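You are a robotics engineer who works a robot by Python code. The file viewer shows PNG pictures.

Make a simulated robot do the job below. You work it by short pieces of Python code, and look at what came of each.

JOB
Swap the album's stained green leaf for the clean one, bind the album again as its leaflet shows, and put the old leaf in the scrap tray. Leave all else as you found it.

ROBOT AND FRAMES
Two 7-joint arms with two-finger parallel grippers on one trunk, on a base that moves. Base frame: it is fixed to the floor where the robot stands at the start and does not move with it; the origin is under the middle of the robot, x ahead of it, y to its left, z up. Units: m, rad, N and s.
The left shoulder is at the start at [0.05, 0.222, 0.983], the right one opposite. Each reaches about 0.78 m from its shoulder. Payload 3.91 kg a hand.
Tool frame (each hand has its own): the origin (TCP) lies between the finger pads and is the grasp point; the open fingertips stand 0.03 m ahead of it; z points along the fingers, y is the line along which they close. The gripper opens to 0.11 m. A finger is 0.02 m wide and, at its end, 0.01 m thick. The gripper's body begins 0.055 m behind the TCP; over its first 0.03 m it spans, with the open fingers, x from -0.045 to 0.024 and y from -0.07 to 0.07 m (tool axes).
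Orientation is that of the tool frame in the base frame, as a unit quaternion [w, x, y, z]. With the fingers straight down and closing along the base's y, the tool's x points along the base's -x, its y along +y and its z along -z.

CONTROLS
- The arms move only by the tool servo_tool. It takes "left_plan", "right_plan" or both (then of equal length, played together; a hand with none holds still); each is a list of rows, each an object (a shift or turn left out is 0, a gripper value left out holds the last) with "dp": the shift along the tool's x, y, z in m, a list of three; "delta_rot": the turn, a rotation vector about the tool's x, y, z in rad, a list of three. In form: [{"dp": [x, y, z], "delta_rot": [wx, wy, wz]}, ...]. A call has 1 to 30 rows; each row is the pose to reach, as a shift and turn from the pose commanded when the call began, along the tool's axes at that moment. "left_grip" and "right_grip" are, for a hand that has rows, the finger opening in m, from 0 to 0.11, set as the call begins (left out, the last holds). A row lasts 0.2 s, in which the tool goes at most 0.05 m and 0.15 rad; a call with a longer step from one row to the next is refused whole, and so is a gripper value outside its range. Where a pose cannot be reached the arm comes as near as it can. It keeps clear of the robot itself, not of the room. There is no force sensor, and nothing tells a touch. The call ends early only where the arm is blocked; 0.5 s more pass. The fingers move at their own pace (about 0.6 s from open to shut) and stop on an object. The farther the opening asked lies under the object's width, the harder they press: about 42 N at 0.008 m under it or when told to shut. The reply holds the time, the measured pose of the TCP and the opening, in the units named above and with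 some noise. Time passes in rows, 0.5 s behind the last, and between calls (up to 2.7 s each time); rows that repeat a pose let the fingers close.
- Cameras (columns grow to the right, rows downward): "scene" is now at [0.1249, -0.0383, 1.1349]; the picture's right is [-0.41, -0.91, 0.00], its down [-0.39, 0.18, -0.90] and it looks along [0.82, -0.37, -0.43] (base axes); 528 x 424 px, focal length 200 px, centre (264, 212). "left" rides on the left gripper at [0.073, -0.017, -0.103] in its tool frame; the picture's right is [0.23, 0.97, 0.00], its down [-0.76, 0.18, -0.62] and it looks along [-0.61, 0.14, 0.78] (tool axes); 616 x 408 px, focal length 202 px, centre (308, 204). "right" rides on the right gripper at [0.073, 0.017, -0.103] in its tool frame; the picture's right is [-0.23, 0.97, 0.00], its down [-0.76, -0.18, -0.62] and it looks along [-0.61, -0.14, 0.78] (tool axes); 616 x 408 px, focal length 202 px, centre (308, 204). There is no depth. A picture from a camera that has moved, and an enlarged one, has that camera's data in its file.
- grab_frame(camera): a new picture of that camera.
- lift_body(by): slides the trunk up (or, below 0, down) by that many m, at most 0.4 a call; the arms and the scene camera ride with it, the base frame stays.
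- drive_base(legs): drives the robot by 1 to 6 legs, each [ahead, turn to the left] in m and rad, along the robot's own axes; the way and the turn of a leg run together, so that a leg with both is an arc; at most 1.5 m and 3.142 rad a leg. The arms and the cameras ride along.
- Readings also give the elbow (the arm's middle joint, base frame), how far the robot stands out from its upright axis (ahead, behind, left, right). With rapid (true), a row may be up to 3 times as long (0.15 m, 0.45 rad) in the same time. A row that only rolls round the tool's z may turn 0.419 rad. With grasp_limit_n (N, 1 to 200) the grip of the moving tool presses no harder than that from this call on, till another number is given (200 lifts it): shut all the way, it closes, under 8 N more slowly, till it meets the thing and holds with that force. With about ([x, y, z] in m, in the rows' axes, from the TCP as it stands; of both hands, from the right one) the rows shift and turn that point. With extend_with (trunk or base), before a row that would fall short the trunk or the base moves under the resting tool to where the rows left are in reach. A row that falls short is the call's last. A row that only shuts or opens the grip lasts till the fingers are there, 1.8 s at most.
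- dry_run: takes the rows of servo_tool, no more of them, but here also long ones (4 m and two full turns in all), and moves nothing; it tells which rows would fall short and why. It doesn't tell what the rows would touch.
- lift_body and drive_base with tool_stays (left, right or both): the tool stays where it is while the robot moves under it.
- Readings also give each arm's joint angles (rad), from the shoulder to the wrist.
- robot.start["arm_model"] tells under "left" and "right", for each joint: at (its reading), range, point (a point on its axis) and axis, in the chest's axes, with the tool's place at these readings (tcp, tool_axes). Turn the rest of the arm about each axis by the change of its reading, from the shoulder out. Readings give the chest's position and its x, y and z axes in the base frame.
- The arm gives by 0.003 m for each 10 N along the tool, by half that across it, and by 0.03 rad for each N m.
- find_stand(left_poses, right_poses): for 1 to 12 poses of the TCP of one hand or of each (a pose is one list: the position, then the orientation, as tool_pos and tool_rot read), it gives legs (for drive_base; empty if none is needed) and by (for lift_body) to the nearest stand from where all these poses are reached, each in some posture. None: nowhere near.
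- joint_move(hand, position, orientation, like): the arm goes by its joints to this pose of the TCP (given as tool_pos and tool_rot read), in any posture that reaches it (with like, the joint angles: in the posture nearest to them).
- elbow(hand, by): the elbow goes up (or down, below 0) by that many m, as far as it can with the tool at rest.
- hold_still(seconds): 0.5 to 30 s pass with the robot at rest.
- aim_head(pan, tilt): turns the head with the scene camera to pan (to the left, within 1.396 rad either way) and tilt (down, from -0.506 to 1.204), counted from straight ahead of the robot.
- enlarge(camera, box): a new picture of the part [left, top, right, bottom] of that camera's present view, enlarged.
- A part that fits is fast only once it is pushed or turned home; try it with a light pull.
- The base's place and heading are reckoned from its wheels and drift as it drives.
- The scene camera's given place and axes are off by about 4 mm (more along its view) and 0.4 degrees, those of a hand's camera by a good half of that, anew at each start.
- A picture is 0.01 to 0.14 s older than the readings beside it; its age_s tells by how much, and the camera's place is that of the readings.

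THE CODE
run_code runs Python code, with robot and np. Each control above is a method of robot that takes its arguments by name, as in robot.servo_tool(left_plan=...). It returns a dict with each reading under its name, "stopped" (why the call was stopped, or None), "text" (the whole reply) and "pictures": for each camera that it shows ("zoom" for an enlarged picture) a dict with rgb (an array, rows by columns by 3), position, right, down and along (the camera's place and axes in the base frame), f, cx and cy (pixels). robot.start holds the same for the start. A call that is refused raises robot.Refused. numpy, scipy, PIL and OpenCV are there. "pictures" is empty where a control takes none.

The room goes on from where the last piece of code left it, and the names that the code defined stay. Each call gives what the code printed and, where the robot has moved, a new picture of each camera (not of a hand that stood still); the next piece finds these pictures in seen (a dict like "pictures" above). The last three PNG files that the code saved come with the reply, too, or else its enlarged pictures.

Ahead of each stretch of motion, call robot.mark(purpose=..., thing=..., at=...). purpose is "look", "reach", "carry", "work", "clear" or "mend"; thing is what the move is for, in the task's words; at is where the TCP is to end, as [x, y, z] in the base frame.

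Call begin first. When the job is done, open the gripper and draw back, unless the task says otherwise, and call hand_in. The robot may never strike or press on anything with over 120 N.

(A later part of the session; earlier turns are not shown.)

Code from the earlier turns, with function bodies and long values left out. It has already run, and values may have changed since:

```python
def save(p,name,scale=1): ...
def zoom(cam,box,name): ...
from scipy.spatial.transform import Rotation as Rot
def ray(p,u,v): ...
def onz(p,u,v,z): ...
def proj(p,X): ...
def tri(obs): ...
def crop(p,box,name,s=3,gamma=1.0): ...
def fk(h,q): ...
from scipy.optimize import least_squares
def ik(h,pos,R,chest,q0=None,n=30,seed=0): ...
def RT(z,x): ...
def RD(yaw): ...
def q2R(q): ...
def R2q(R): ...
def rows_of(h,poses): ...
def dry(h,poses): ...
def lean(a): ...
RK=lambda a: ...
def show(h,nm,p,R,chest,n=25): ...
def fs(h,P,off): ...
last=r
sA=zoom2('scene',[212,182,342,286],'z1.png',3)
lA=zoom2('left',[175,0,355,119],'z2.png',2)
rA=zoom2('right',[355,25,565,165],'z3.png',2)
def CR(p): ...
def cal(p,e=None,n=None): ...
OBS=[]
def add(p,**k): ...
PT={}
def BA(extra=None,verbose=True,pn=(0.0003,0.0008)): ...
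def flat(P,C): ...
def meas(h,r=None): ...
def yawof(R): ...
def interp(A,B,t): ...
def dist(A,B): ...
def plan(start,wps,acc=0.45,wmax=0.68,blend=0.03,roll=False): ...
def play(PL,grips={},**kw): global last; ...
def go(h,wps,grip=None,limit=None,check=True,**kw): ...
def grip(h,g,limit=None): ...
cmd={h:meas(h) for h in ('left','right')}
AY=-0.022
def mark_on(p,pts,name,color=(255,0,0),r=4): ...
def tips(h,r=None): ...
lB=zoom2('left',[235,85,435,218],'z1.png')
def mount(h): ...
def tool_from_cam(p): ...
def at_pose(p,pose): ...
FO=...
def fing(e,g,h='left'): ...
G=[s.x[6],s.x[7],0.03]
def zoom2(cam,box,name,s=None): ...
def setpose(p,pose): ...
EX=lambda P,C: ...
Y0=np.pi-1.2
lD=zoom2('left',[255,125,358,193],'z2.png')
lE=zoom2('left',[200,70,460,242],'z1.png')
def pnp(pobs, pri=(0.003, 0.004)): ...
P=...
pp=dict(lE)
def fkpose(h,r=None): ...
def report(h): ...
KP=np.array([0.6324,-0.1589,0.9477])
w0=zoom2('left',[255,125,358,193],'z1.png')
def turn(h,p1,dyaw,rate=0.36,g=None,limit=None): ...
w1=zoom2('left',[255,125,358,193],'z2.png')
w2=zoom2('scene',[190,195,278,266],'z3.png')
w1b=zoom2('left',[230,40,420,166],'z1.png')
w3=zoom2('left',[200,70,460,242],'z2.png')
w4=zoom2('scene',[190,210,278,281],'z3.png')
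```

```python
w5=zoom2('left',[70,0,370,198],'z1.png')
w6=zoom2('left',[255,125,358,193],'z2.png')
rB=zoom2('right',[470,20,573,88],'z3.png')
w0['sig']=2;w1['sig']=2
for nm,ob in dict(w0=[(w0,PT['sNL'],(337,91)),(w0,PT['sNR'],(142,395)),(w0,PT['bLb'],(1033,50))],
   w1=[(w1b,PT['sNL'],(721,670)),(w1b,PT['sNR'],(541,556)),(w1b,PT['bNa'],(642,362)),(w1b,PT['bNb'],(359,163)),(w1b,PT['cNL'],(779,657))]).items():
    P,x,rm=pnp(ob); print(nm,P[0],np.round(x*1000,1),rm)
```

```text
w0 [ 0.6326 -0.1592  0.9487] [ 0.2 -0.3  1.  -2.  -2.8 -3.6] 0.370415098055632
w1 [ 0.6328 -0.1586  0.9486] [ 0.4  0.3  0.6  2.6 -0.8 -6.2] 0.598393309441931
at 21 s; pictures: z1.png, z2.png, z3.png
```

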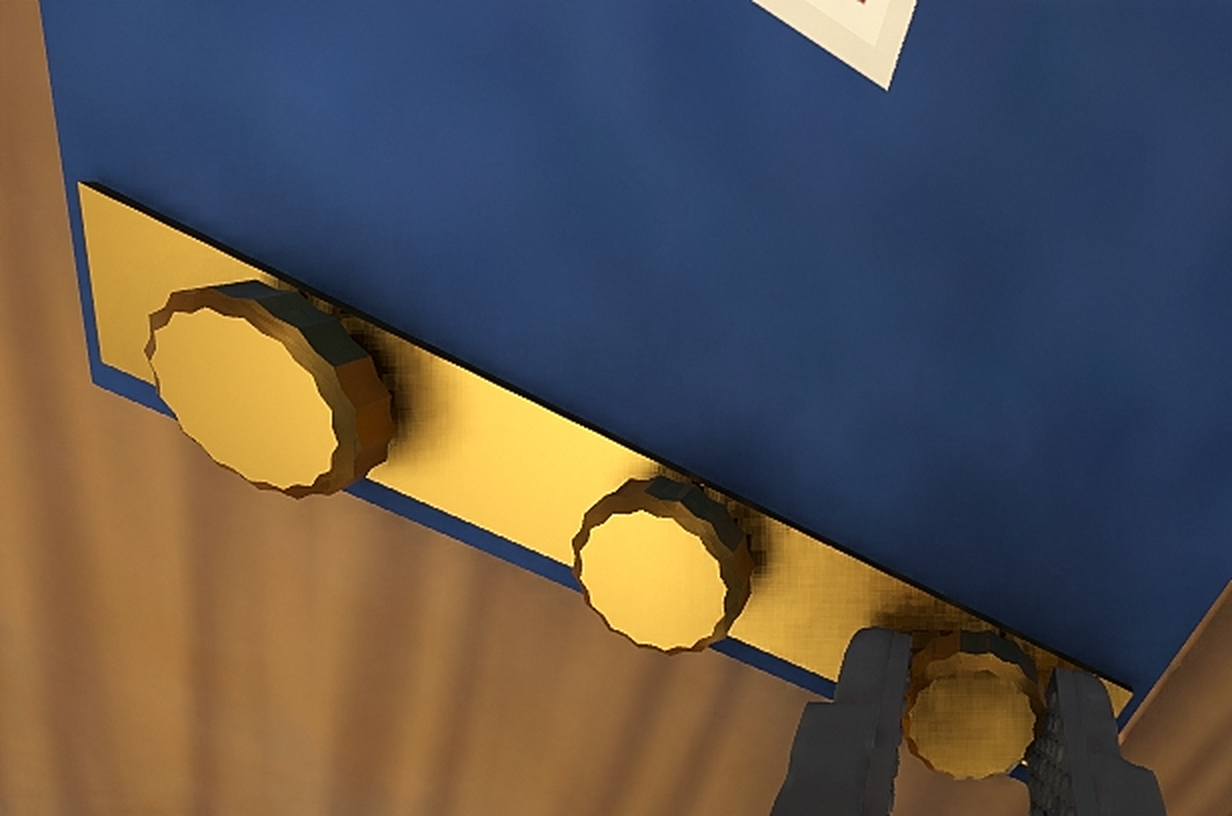

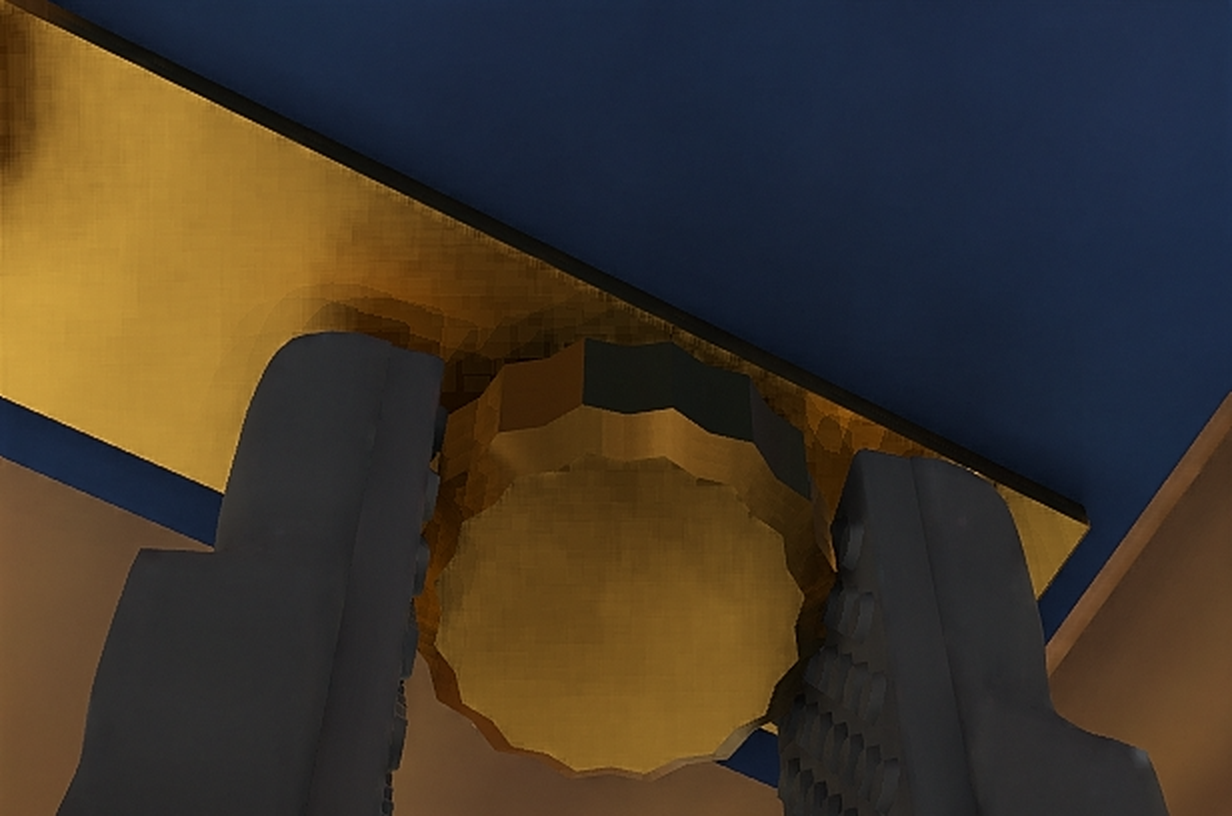

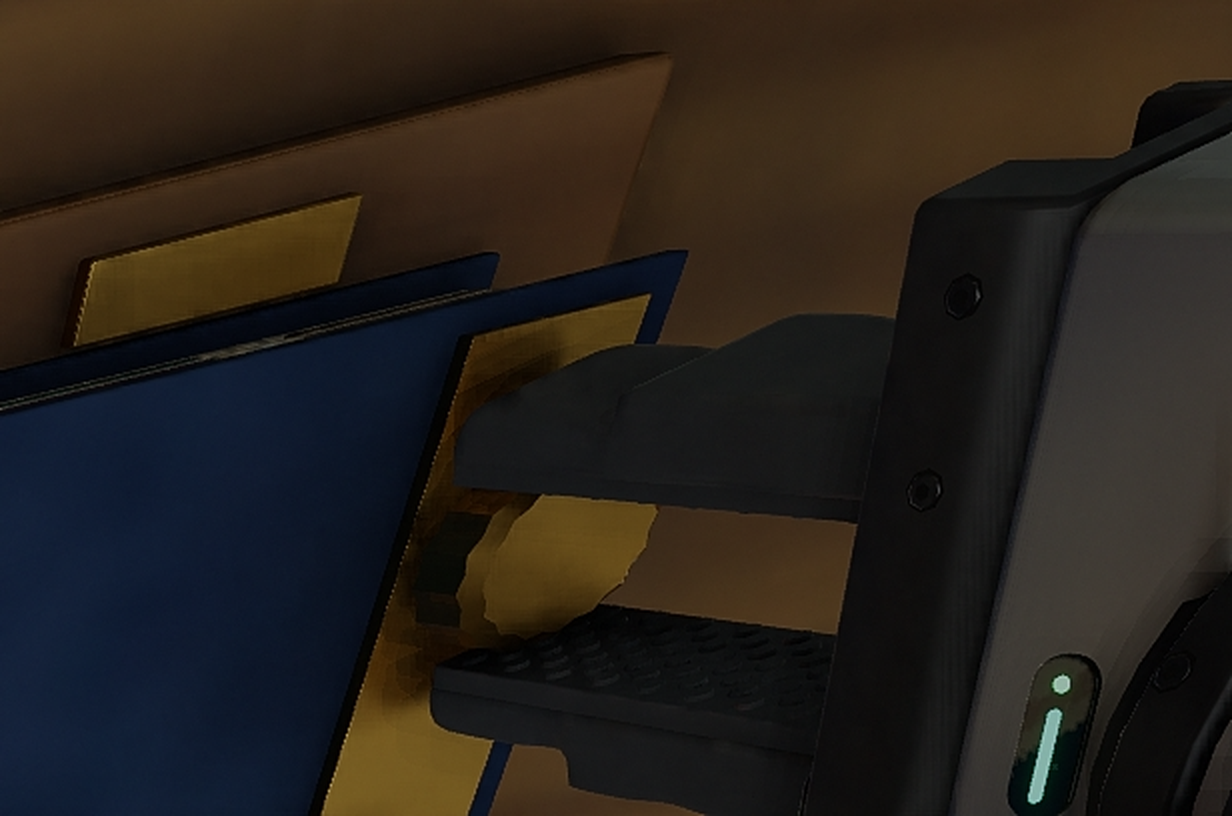

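```python
w6['sig']=2
ob=[(w5,PT['sFR'],(78,182)),(w5,PT['sFL'],(102,362)),(w5,PT['cFL'],(93,382)),(w5,PT['lNL'],(888,90)),(w5,PT['k2'],(652,581)),(w6,PT['sNR'],(1090,526))]
P,x,rm=pnp(ob); print(P[0],np.round(x*1000,1),rm)
for p,X,uv in ob: print(proj(cal(at_pose(p,P)),X)-uv)
print('knob top in tool',onz(cal(at_pose(w6,(np.zeros(3),np.eye(3)))),619,618,0.0205))
```

```text
[ 0.6322 -0.1586  0.9489] [-0.2  0.3 -1.8  1.1 -1.8 -6.7] 0.9203674606899772
[-0.499 -1.286]
[-0.0015 -0.1369]
[0.1099 0.9445]
[-1.3951  0.5206]
[ 2.6168 -1.3166]
[-0.5312  1.5915]
knob top in tool [-0.0001  0.      0.0205]
at 21 s; pictures: none, as the robot has not moved
```

```python
robot.mark(purpose='work',thing='pull the near knob off its post',at=[0.6324,-0.1589,0.955])
Rk=cmd['left'][1]
play({'left':[(np.array([0.6324,-0.1589,z]),Rk) for z in (0.952,0.9535,0.955)]})
w5=zoom2('left',[70,0,370,198],'z1.png')
w4=zoom2('scene',[190,210,278,281],'z3.png')
mark_on(w4,[PT[n] for n in ['k1','k2','k3','cNL','cFL','sNL','sNR','sFL','sFR','bNa','bNb','bLa']],'z3.png')
```

```text
left t 22.4 cmd [ 0.6324 -0.1589  0.955 ] err [-1.1  0.3 -3.5] fk err [-1.5 -1.6 -3. ] mrad [5.  6.3 1.8] [ 3.9  4.2 -0.4] open 0.0246 
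    q [1.59, 0.389, -1.778, 1.922, -1.62, 1.381, 0.197] elbow [0.6039, 0.1208, 1.1995] chest z 1.1973
at 22 s; pictures: scene, z1.png, z3.png
```

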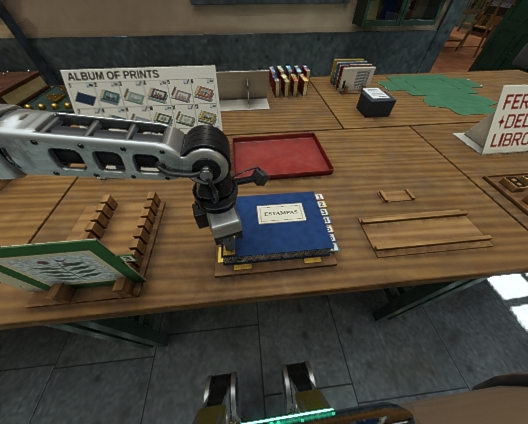

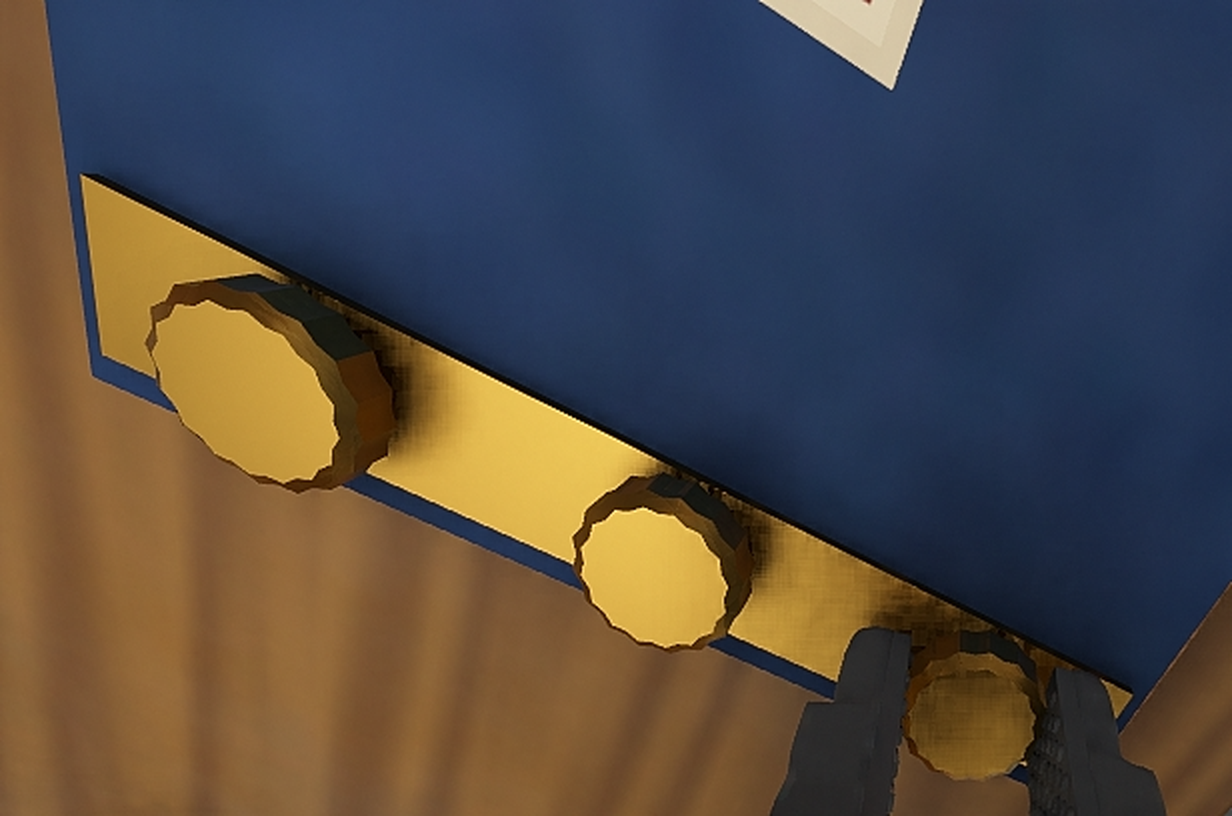

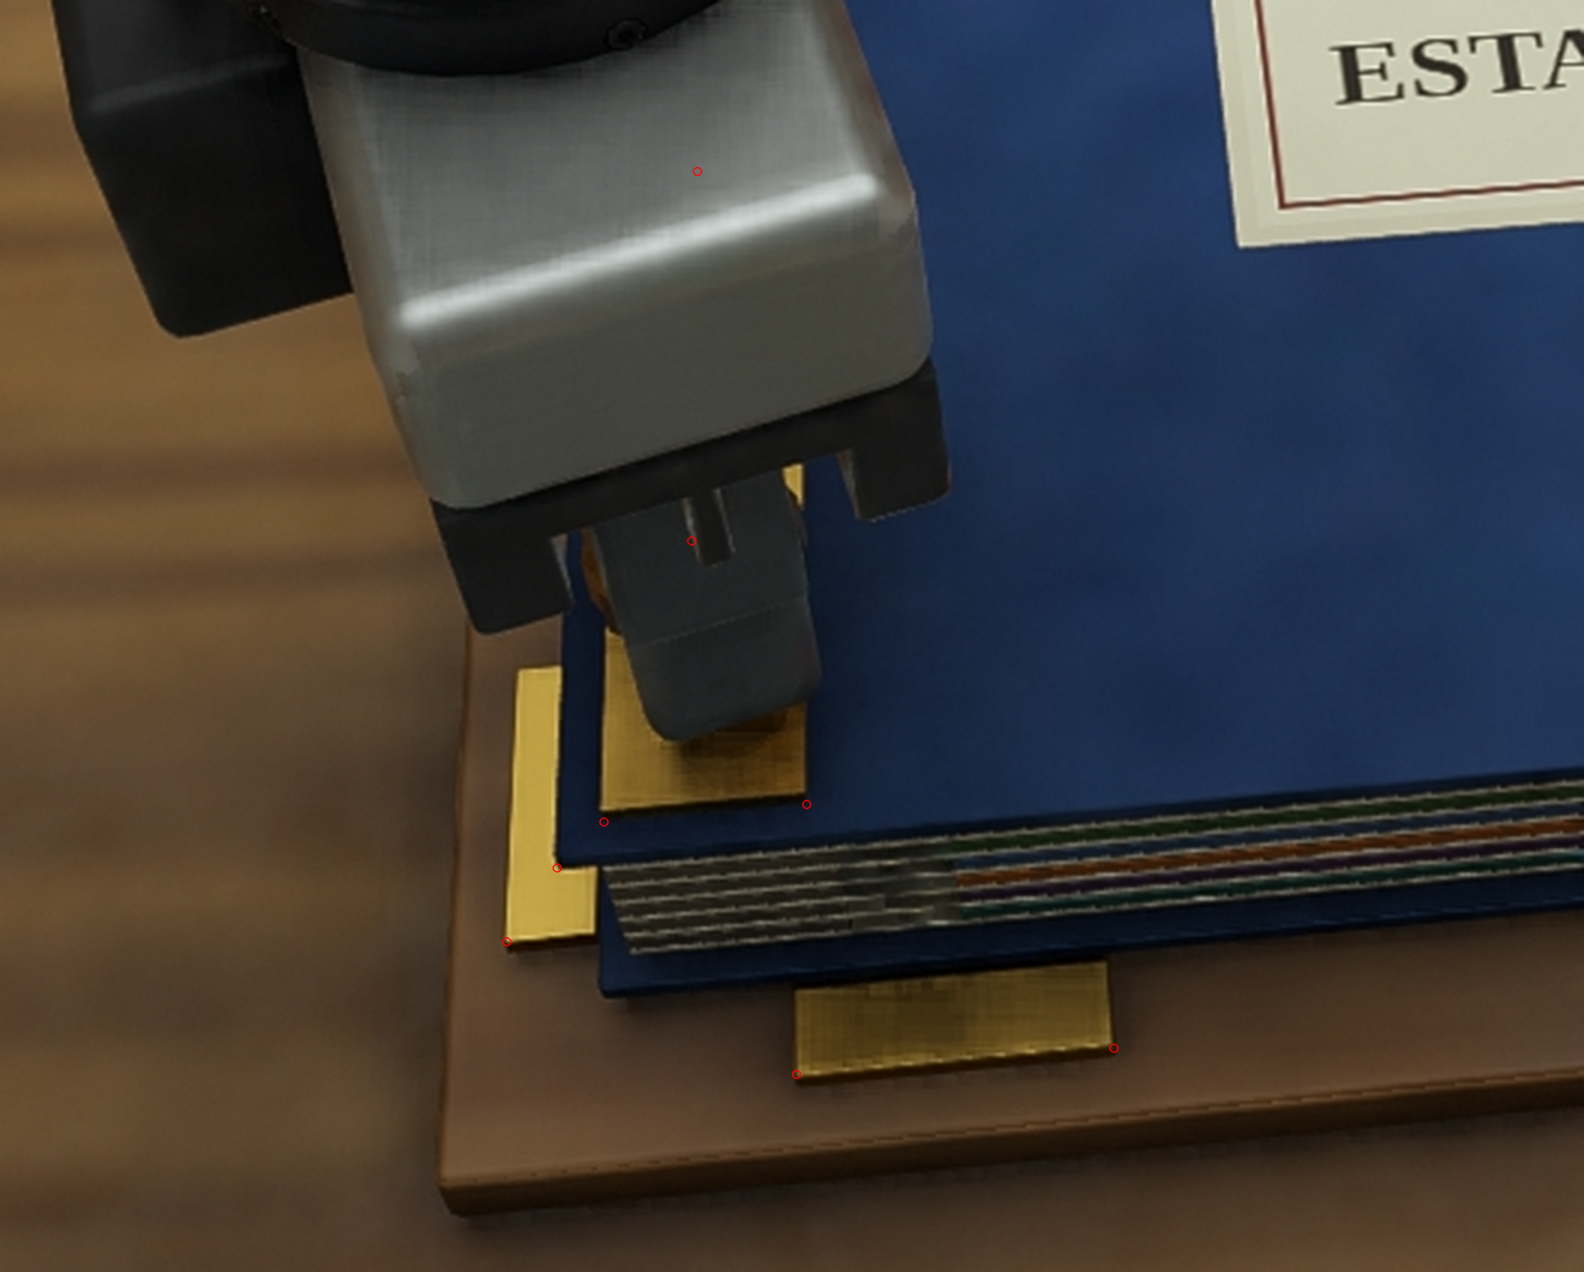

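```python
robot.mark(purpose='work',thing='unscrew the near knob',at=[0.6324,-0.1589,0.9495])
play({'left':[(np.array([0.6324,-0.1589,z]),Rk) for z in (0.952,0.9495,0.9487)]})
w7=zoom2('left',[70,0,370,198],'z1.png'); w8=zoom2('left',[255,125,358,193],None)
turn('left',[0.6324,-0.1589,0.9497],2.6,rate=0.38)
w9=zoom2('left',[255,125,358,193],'z2.png')
w10=zoom2('left',[100,0,460,238],'z3.png')
mark_on(w10,[PT[n] for n in ['k2','k3','cNL','cFL','sNL','sNR','sFL','sFR','bLa','bLb','bLc','bLd','lNL','lFL']],'z3.png')
```

```text
left t 23.1 cmd [ 0.6324 -0.1589  0.9487] err [-1.  -0.7 -0.1] fk err [-1.4 -0.8  1. ] mrad [ 0.3 -2.8  1.8] [ 1.7  0.  -2.2] open 0.0246 
    q [1.585, 0.391, -1.782, 1.922, -1.63, 1.375, 0.195] elbow [0.6052, 0.1204, 1.1988] chest z 1.1975 
left t 25.1 cmd [ 0.6324 -0.1589  0.9497] err [-1.2 -1.5 -0.2] fk err [-1.5 -1.3 -0.1] mrad [ 5.1 -3.7  1.4] [ 3.  -2.8  1.4] open 0.0246 
    q [1.524, 0.396, -1.731, 1.922, -1.677, 1.422, 2.801] elbow [0.6024, 0.1204, 1.1843] chest z 1.2017
at 25 s; pictures: scene, left, z1.png, z2.png, z3.png
```

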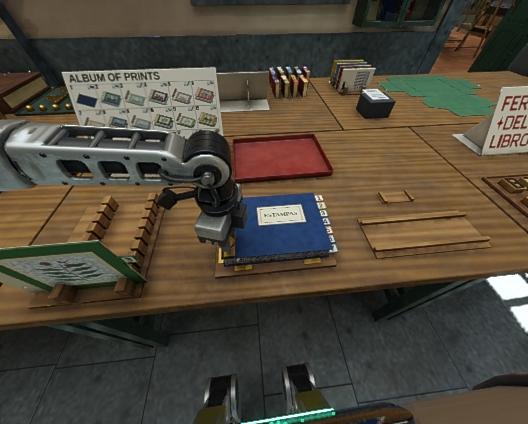

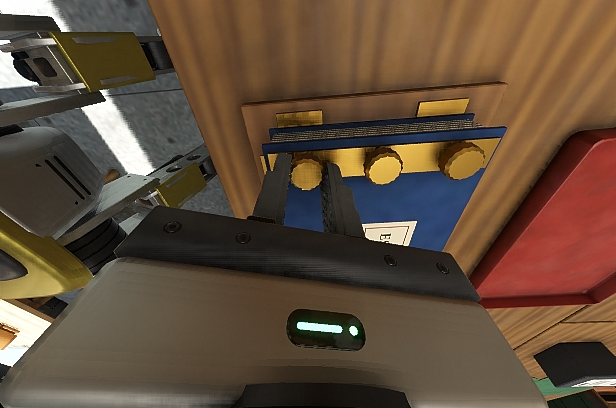

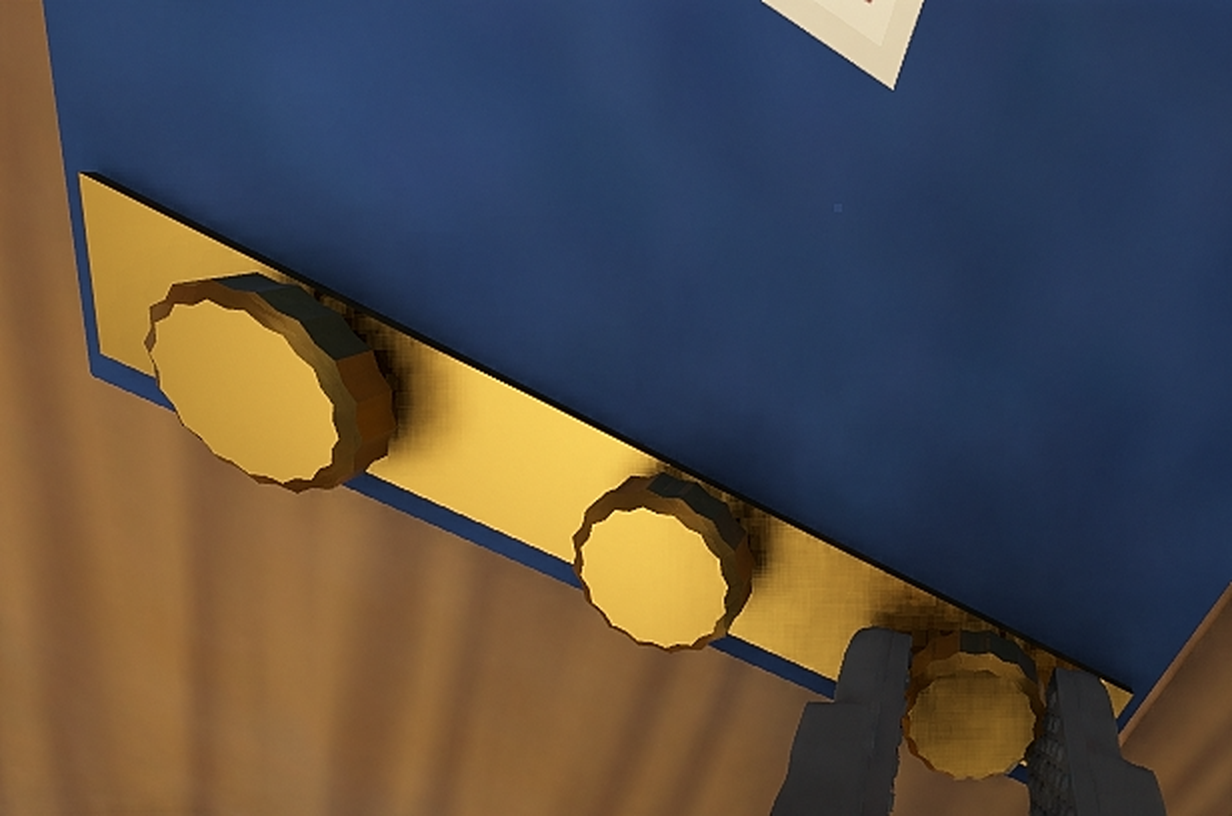

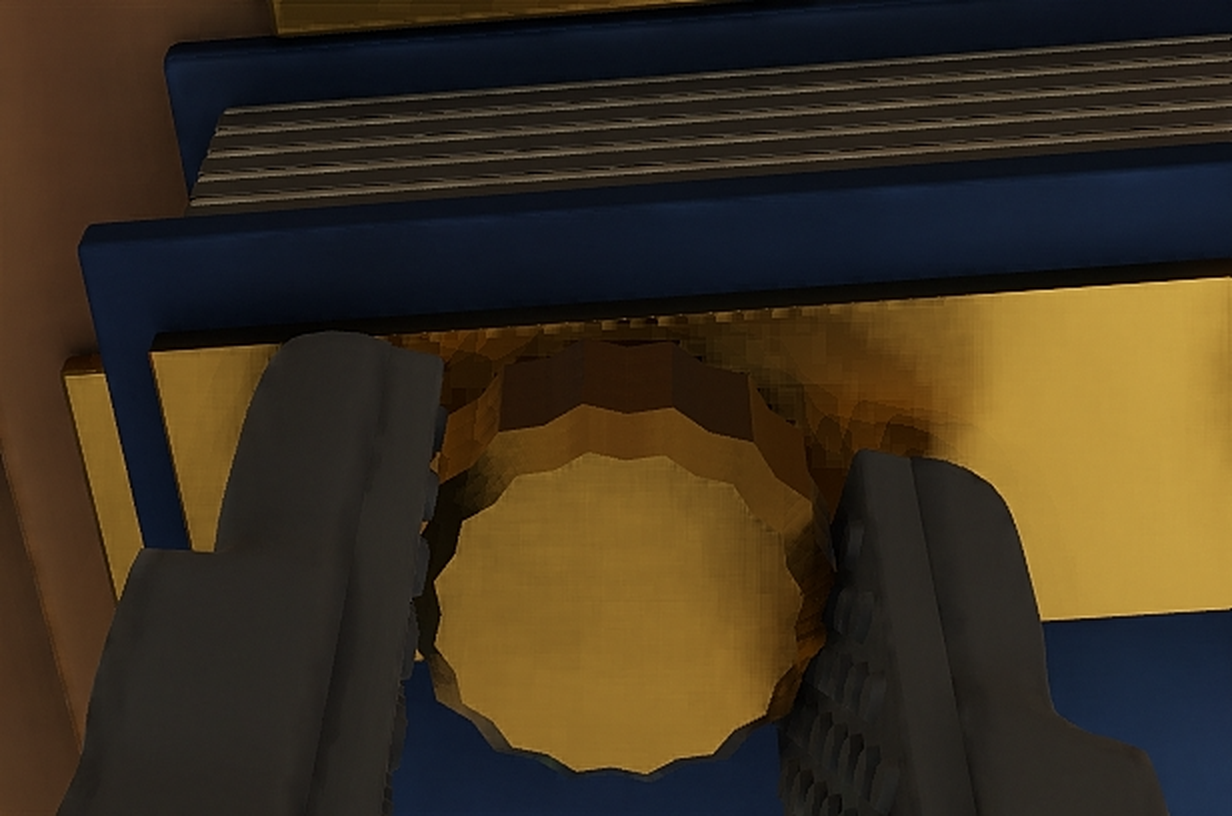

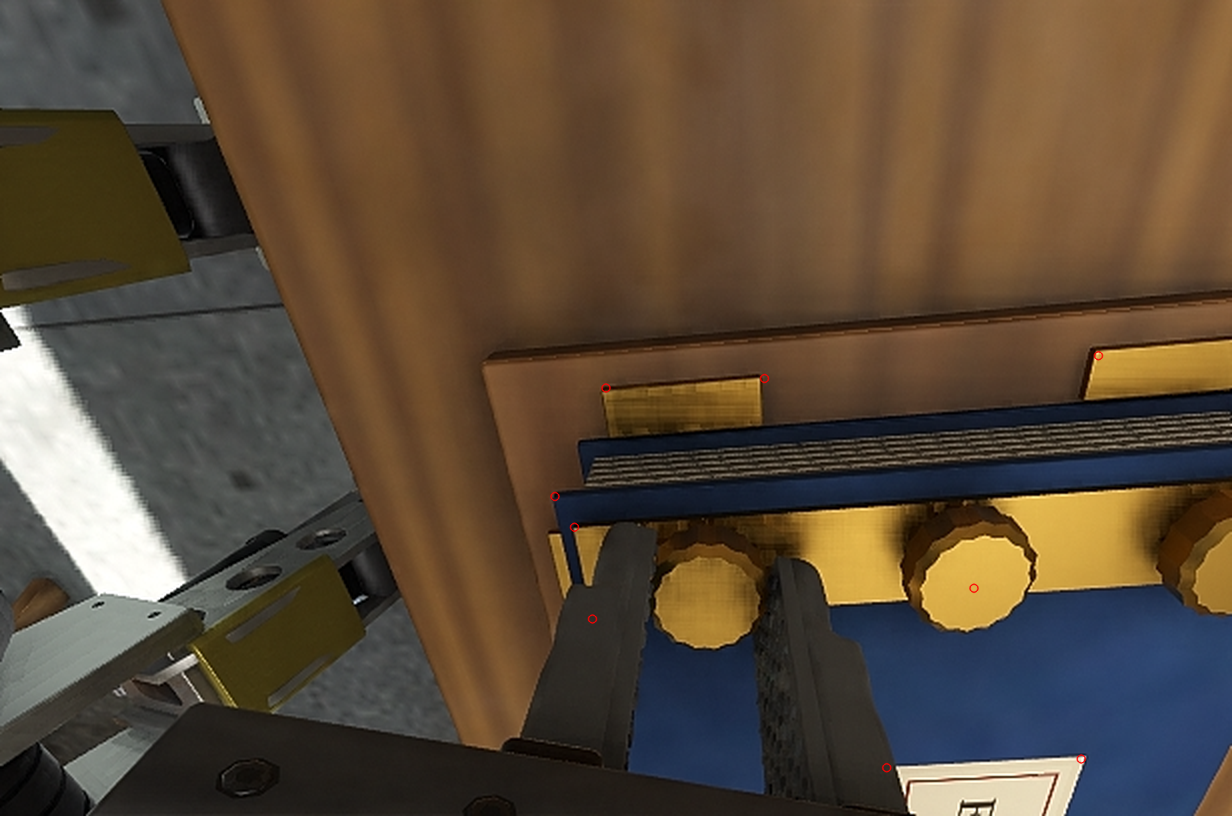

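```python
w11=zoom2('left',[250,85,520,263],'z1.png')
```

```text
at 25 s; pictures: z1.png
```

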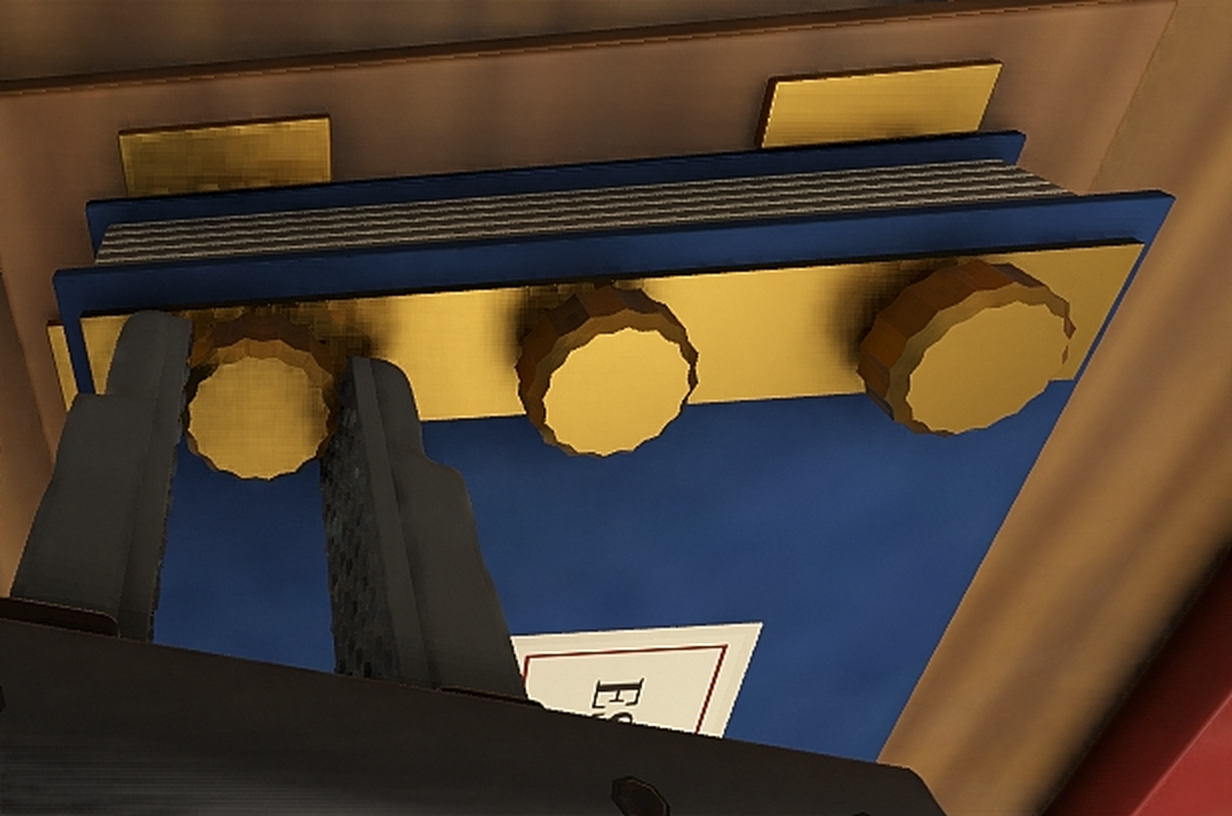

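```python
w9['sig']=2
ob=[(w9,PT['sNL'],(149,352)),(w9,PT['cNL'],(78,246)),(w11,PT['sFL'],(1143,244)),(w11,PT['cFL'],(1176,196)),(w11,PT['lFL'],(762,622)),(w11,PT['k2'],(617,390))]
P,x,rm=pnp(ob); print(P[0],np.round(x*1000,1),rm)
for p,X,uv in ob: print(proj(cal(at_pose(p,P)),X)-uv)
q=cal(at_pose(w11,P))
for n,uv in dict(bLa=(119,135),bLb=(330,118),bLc=(777,80),bLd=(1002,63)).items(): print(n,onz(q,*uv,PT[n][2])-PT[n])
# knob 1 against the line of the other two
print('k1 top at y of axis',[onz(cal(at_pose(w9,P)),619,618,z) for z in (0.928,0.929)],PT['k1'])
```

```text
[ 0.6323 -0.1595  0.9489] [ -0.1  -0.6  -0.8   1.5  -5.4 -10.3] 1.0361995050007835
[-0.3802 -1.1669]
[ 0.5491 -1.613 ]
[ 1.1832 -1.2715]
[-1.324   1.1209]
[ 0.7684 -0.6305]
[-0.561   3.1044]
bLa [-0.0003 -0.0006  0.    ]
bLb [-0.0003 -0.0003  0.    ]
bLc [-0.0005 -0.      0.    ]
bLd [-0.0006  0.0001  0.    ]
k1 top at y of axis [array([ 0.6323, -0.1598,  0.928 ]), array([ 0.6324, -0.1592,  0.929 ])] [ 0.6324 -0.1589  0.9282]
at 25 s; pictures: none, as the robot has not moved
```

```python
RA=Rot.from_rotvec([0,0,AY]).as_matrix()
Rh=RA@lean(np.radians(50))
ph=np.array([0.688,-0.31,1.02])
chest=np.array(last['chest position'])
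sol=[q for q in ik('right',ph,Rh,chest,n=40) if q[1]<1.6 and q[5]>0]
sol.sort(key=lambda q:abs(fk('right',q)[2][3][2]+chest[2]-1.17))
for q in sol[:4]: print(np.round(q,2),fk('right',q)[2][3]+chest)
q0=np.array(last['right_joint angles'])
for t in np.linspace(0,1,6):
    p,R,pts=fk('right',q0+(sol[0]-q0)*t); print(np.round(p+chest,3),np.round(R[:,2],2),np.round(pts[3]+chest,2))
```

```text
[ 1.32  1.03 -1.46  1.9  -1.06  0.89 -0.94] [ 0.4842 -0.6622  1.1615]
[ 1.12  1.01 -1.21  1.9  -1.17  0.99 -0.88] [ 0.4797 -0.6584  1.1314]
[ 1.1   1.   -1.18  1.9  -1.18  1.   -0.88] [ 0.4792 -0.6578  1.1283]
[ 1.09  1.   -1.17  1.9  -1.19  1.   -0.87] [ 0.479  -0.6574  1.1267]
[ 0.587 -0.535  1.272] [-0.  0. -1.] [ 0.34 -0.66  1.37]
[ 0.602 -0.577  1.214] [ 0.11  0.26 -0.96] [ 0.31 -0.7   1.31]
[ 0.631 -0.568  1.145] [ 0.18  0.49 -0.85] [ 0.32 -0.71  1.24]
[ 0.668 -0.506  1.086] [ 0.18  0.66 -0.73] [ 0.36 -0.71  1.18]
[ 0.691 -0.408  1.048] [ 0.11  0.76 -0.64] [ 0.42 -0.69  1.16]
[ 0.688 -0.31   1.02 ] [ 0.02  0.77 -0.64] [ 0.48 -0.66  1.16]
at 25 s; pictures: none, as the robot has not moved
```

```python
fR0=zoom2('right',[170,150,273,240],'z1.png'); fR1=zoom2('right',[375,125,478,215],'z2.png')
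robot.mark(purpose='reach',thing='hold the album down by its cover',at=[0.688,-0.24,0.937])
last=robot.joint_move(hand='right',position=[float(x) for x in ph],orientation=R2q(Rh),like=[float(x) for x in sol[0]])
cmd['right']=(ph,Rh); print(last['text']); report('right'); report('left')
rC=zoom2('right',[150,0,470,212],'z3.png')
```

```text
time: 28.9
left_tool_pos: [0.6307, -0.1607, 0.95]
left_tool_rot: [-0.001, 0.809, 0.587, 0.003]
left_opening: 0.0246
left_joint angles: [1.52, 0.396, -1.724, 1.922, -1.679, 1.429, 2.8]
left_elbow: [0.6015, 0.1212, 1.1844]
right_tool_pos: [0.689, -0.31, 1.0196]
right_tool_rot: [-0.294, 0.648, 0.634, 0.302]
right_opening: 0.1096
right_joint angles: [1.274, 1.021, -1.4, 1.904, -1.093, 0.908, -0.918]
right_elbow: [0.4829, -0.6622, 1.1515]
trunk travel left (down, up): [-0.444, 0.039]
robot x, y, heading: [0.2687, -0.1937, -0.007]
stands out: [0.489, 0.293, 0.376, 0.531]
chest position: [0.2691, -0.1949, 1.2014]
chest axes: [[1.0, -0.0034, -0.0002], [0.0034, 1.0, -0.0002], [0.0002, 0.0002, 1.0]]
head pan, tilt: [-0.119, 0.88]
right t 28.9 cmd [ 0.688 -0.31   1.02 ] err [ 1.   0.  -0.4] fk err [0.2 0.9 0. ] mrad [-2.3 -1.9 -0.7] [-2.7 -3.  -2.7] open 0.1096 
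    q [1.274, 1.021, -1.4, 1.904, -1.093, 0.908, -0.918] elbow [0.4829, -0.6622, 1.1515] chest z 1.2014 
left t 28.9 cmd [ 0.6324 -0.1589  0.9497] err [-1.7 -1.8  0.3] fk err [-1.5 -1.5  0.5] mrad [ 5.2 -3.7 -3. ] [ 3.7 -3.4  0.4] open 0.0246 
    q [1.52, 0.396, -1.724, 1.922, -1.679, 1.429, 2.8] elbow [0.6015, 0.1212, 1.1844] chest z 1.2014
at 29 s; pictures: scene, right, z1.png, z2.png, z3.png
```

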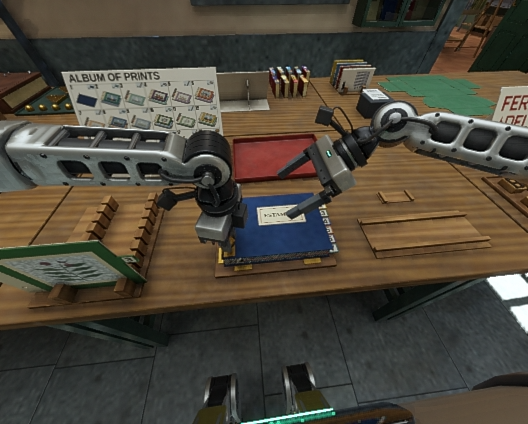

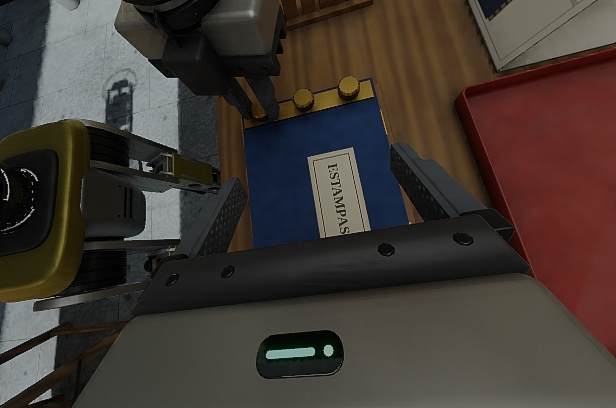

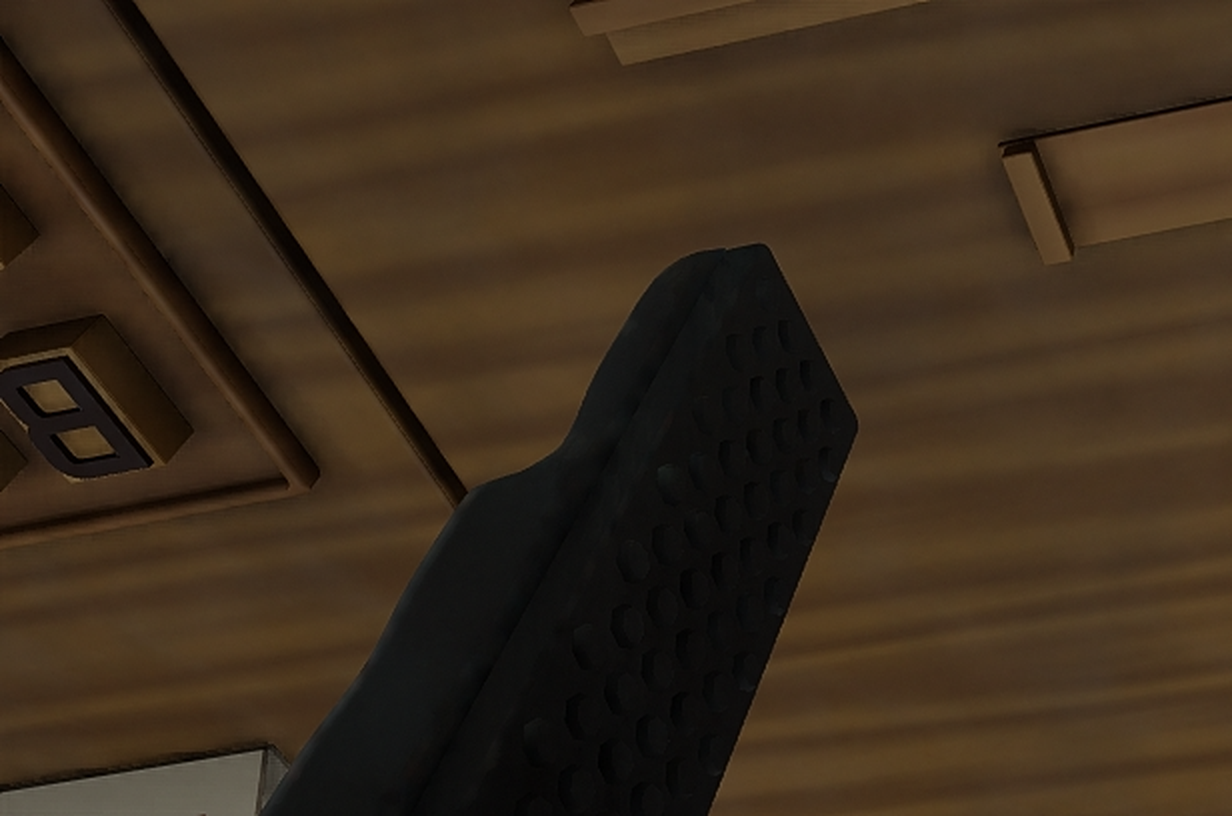

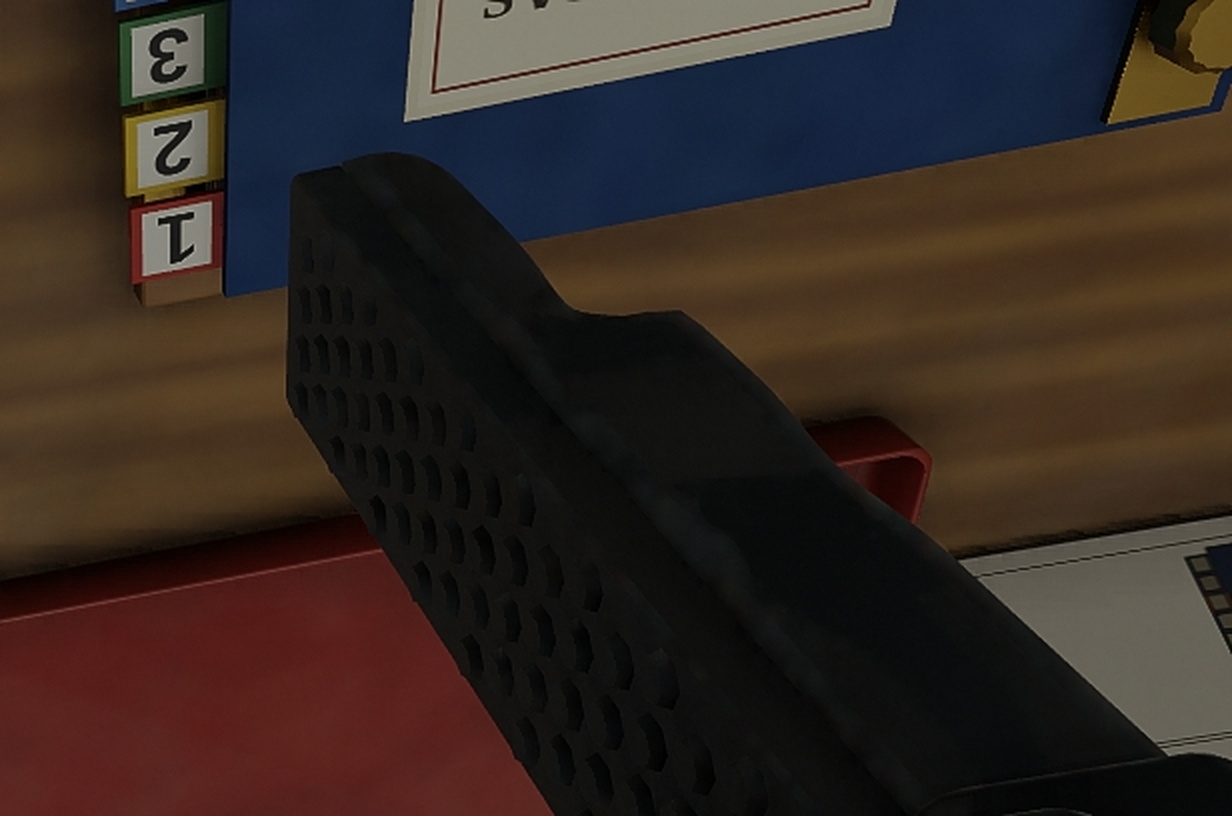

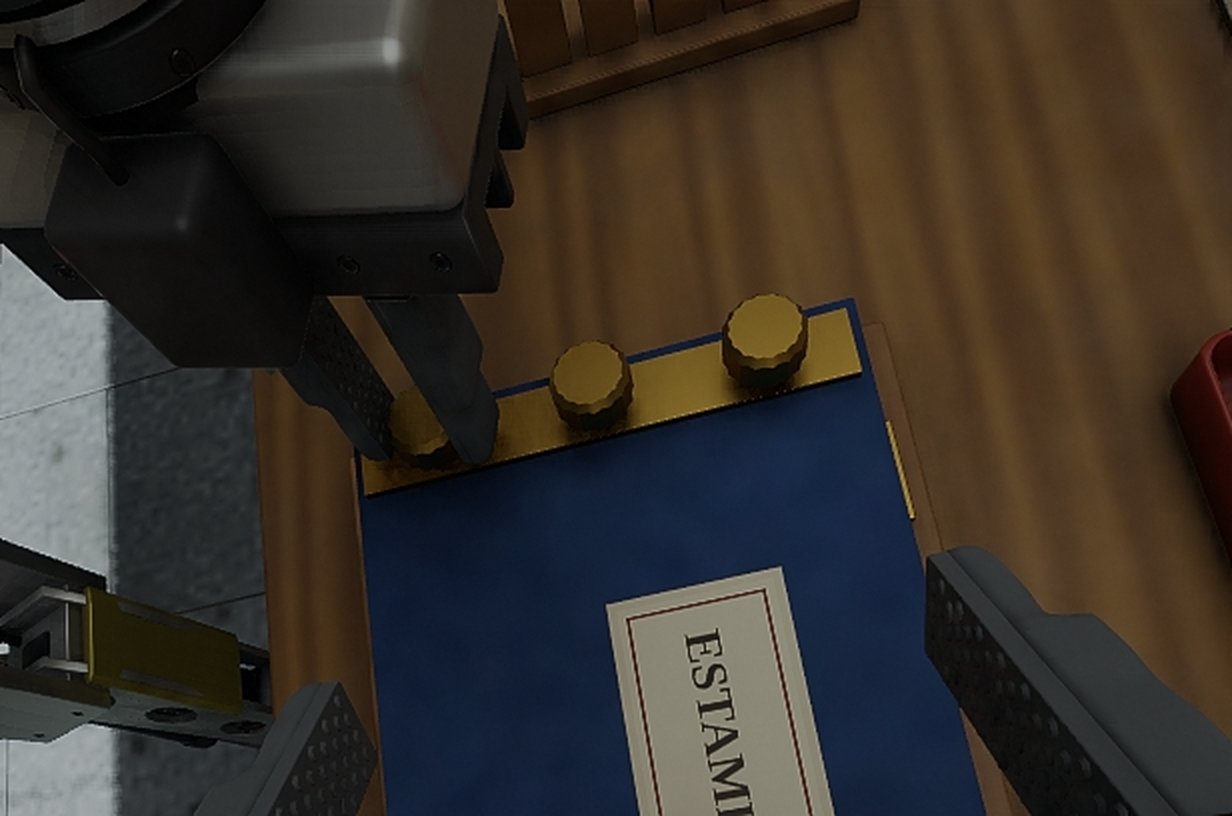

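```python
FO+=[(fR0,(1,-1),0.1096,(768,243)),(fR0,(-1,-1),0.1096,(859,423)),(fR1,(1,1),0.1096,(291,176)),(fR1,(-1,1),0.1096,(287,402))]
s=least_squares(lambda x:np.r_[fing(x[:6],G,'right'),x[:6]/np.array([.0022,.0022,.003,.004,.004,.004])],np.zeros(6),x_scale=0.001)
print(np.round(s.x*1000,2),np.round(s.fun,1))
add(rC,cFL=(853,298),sFL=(846,309),sFR=(862,370),sNR=(366,494),k2=(589,370),k3=(765,324),lNL=(606,604),lFL=(781,567))
add(w5,) 
EX=lambda P,C:flat(P,C)+fing(C['left'],G)+fing(C['right'],G,'right')
BA(EX,pn=(0.001,0.002))
P,x,rm=pnp([(p,PT[n],uv) for p,n,uv in OBS if p is rC]); print(P[0],np.round(x*1000,1),rm)
for n in ['k1','k2','k3','cNL','cFL','cFR','sNL','t1F','t1N']: print(n,PT[n])
```

```text
[-3.42 -1.29  0.42  0.53 -1.59 -3.11] [-0.6 -0.2  0.7  0.5  0.1  0.2 -0.3 -0.5 -1.6 -0.6  0.1  0.1 -0.4 -0.8]
scene rms px 0.74 worst k1 2.0 pose noise [ 0.1 -0.1  0.3 -0.3  0.1 -0. ]
left rms px 0.54 worst bLb 1.4 pose noise [-0.4  0.1 -0.  -0.6 -0.9  0.6]
right rms px 1.34 worst k3 3.7 pose noise [ 0.8  1.  -0.5  0.1  0.3  0.4]
left rms px 0.72 worst sFL 1.7 pose noise [-1.  -1.  -0.1  0.9 -0.1 -1.3]
left rms px 0.76 worst k1 1.1 pose noise [-1.  -1.  -0.1  0.9 -0.1 -1.3]
left rms px 0.66 worst bLb 1.6 pose noise [-0.7  0.1 -0.1  0.6 -0.4  1.2]
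left rms px 0.94 worst k1 1.5 pose noise [-0.7  0.1 -0.1  0.6 -0.4  1.2]
right rms px 1.24 worst k3 3.4 pose noise [ 1.  -0.1  0.4  0.   1.2 -0.1]
{'scene': array([ 0.9, -1.5, 14.2, -4. ,  1.5, -0.1]), 'left': array([ 0.8,  1.7, -3.5,  1. ,  0.5,  1.2]), 'right': array([-3.7, -0.9,  0.5,  2.7, -0. , -3. ])}
[ 0.6891 -0.31    1.0189] [ 1.1 -0.  -1.1  0.8 -1.6  0.2] 1.0049403059017619
k1 [ 0.6317 -0.1593  0.9277]
k2 [ 0.688  -0.1606  0.9279]
k3 [ 0.7439 -0.1619  0.9278]
cNL [ 0.5997 -0.1407  0.9097]
cFL [ 0.7769 -0.1446  0.9097]
cFR [ 0.7715 -0.3926  0.9096]
sNL [ 0.6033 -0.1467  0.913 ]
t1F [ 0.7639 -0.4168  0.9057]
t1N [ 0.7419 -0.4157  0.9053]
at 29 s; pictures: none, as the robot has not moved
```

```python
PH=np.array([0.687,-0.232,0.9363+0.001])
go('right',[(PH+[0,0,0.012],Rh,0.15,0.01),(PH+[0,0,-0.0058],Rh,0.03)],grip=0.03)
robot.mark(purpose='work',thing='pull the near knob off its post',at=[0.6324,-0.1589,0.957])
Rk=cmd['left'][1]
play({'left':[(np.array([0.6324,-0.1589,z]),Rk) for z in (0.952,0.9545,0.957)]}); report('right')
x1=zoom2('right',[190,40,400,179],'z1.png')
x2=zoom2('left',[250,85,520,263],'z2.png')
```

```text
right t 30.7 cmd [ 0.687  -0.232   0.9315] err [-0.4  1.3  4.9] fk err [1.3 0.5 5.3] mrad [ 9.7 -6.5 -4.4] [ 8.7 -5.7 -4.7] open 0.03 
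    q [1.159, 0.777, -1.527, 1.801, -1.293, 0.682, -0.846] elbow [0.5252, -0.6121, 1.1103] chest z 1.2024 
left t 31.5 cmd [ 0.6324 -0.1589  0.957 ] err [-1.8 -1.8 -7. ] fk err [-0.4 -2.8 -7.5] mrad [ 1.2 -1.6 -4.2] [ 1.2 -2.5 -3.2] open 0.0246 
    q [1.517, 0.398, -1.726, 1.923, -1.682, 1.424, 2.796] elbow [0.6017, 0.1217, 1.1886] chest z 1.2023 
right t 31.5 cmd [ 0.687  -0.232   0.9315] err [-0.1  1.3  4.8] fk err [2.7 0.4 6.1] mrad [11.6 -4.7 -5.1] [12.3 -6.1 -4.3] open 0.03 
    q [1.159, 0.777, -1.525, 1.803, -1.292, 0.681, -0.846] elbow [0.5261, -0.613, 1.1133] chest z 1.2023
at 32 s; pictures: scene, right, z1.png, z2.png
```

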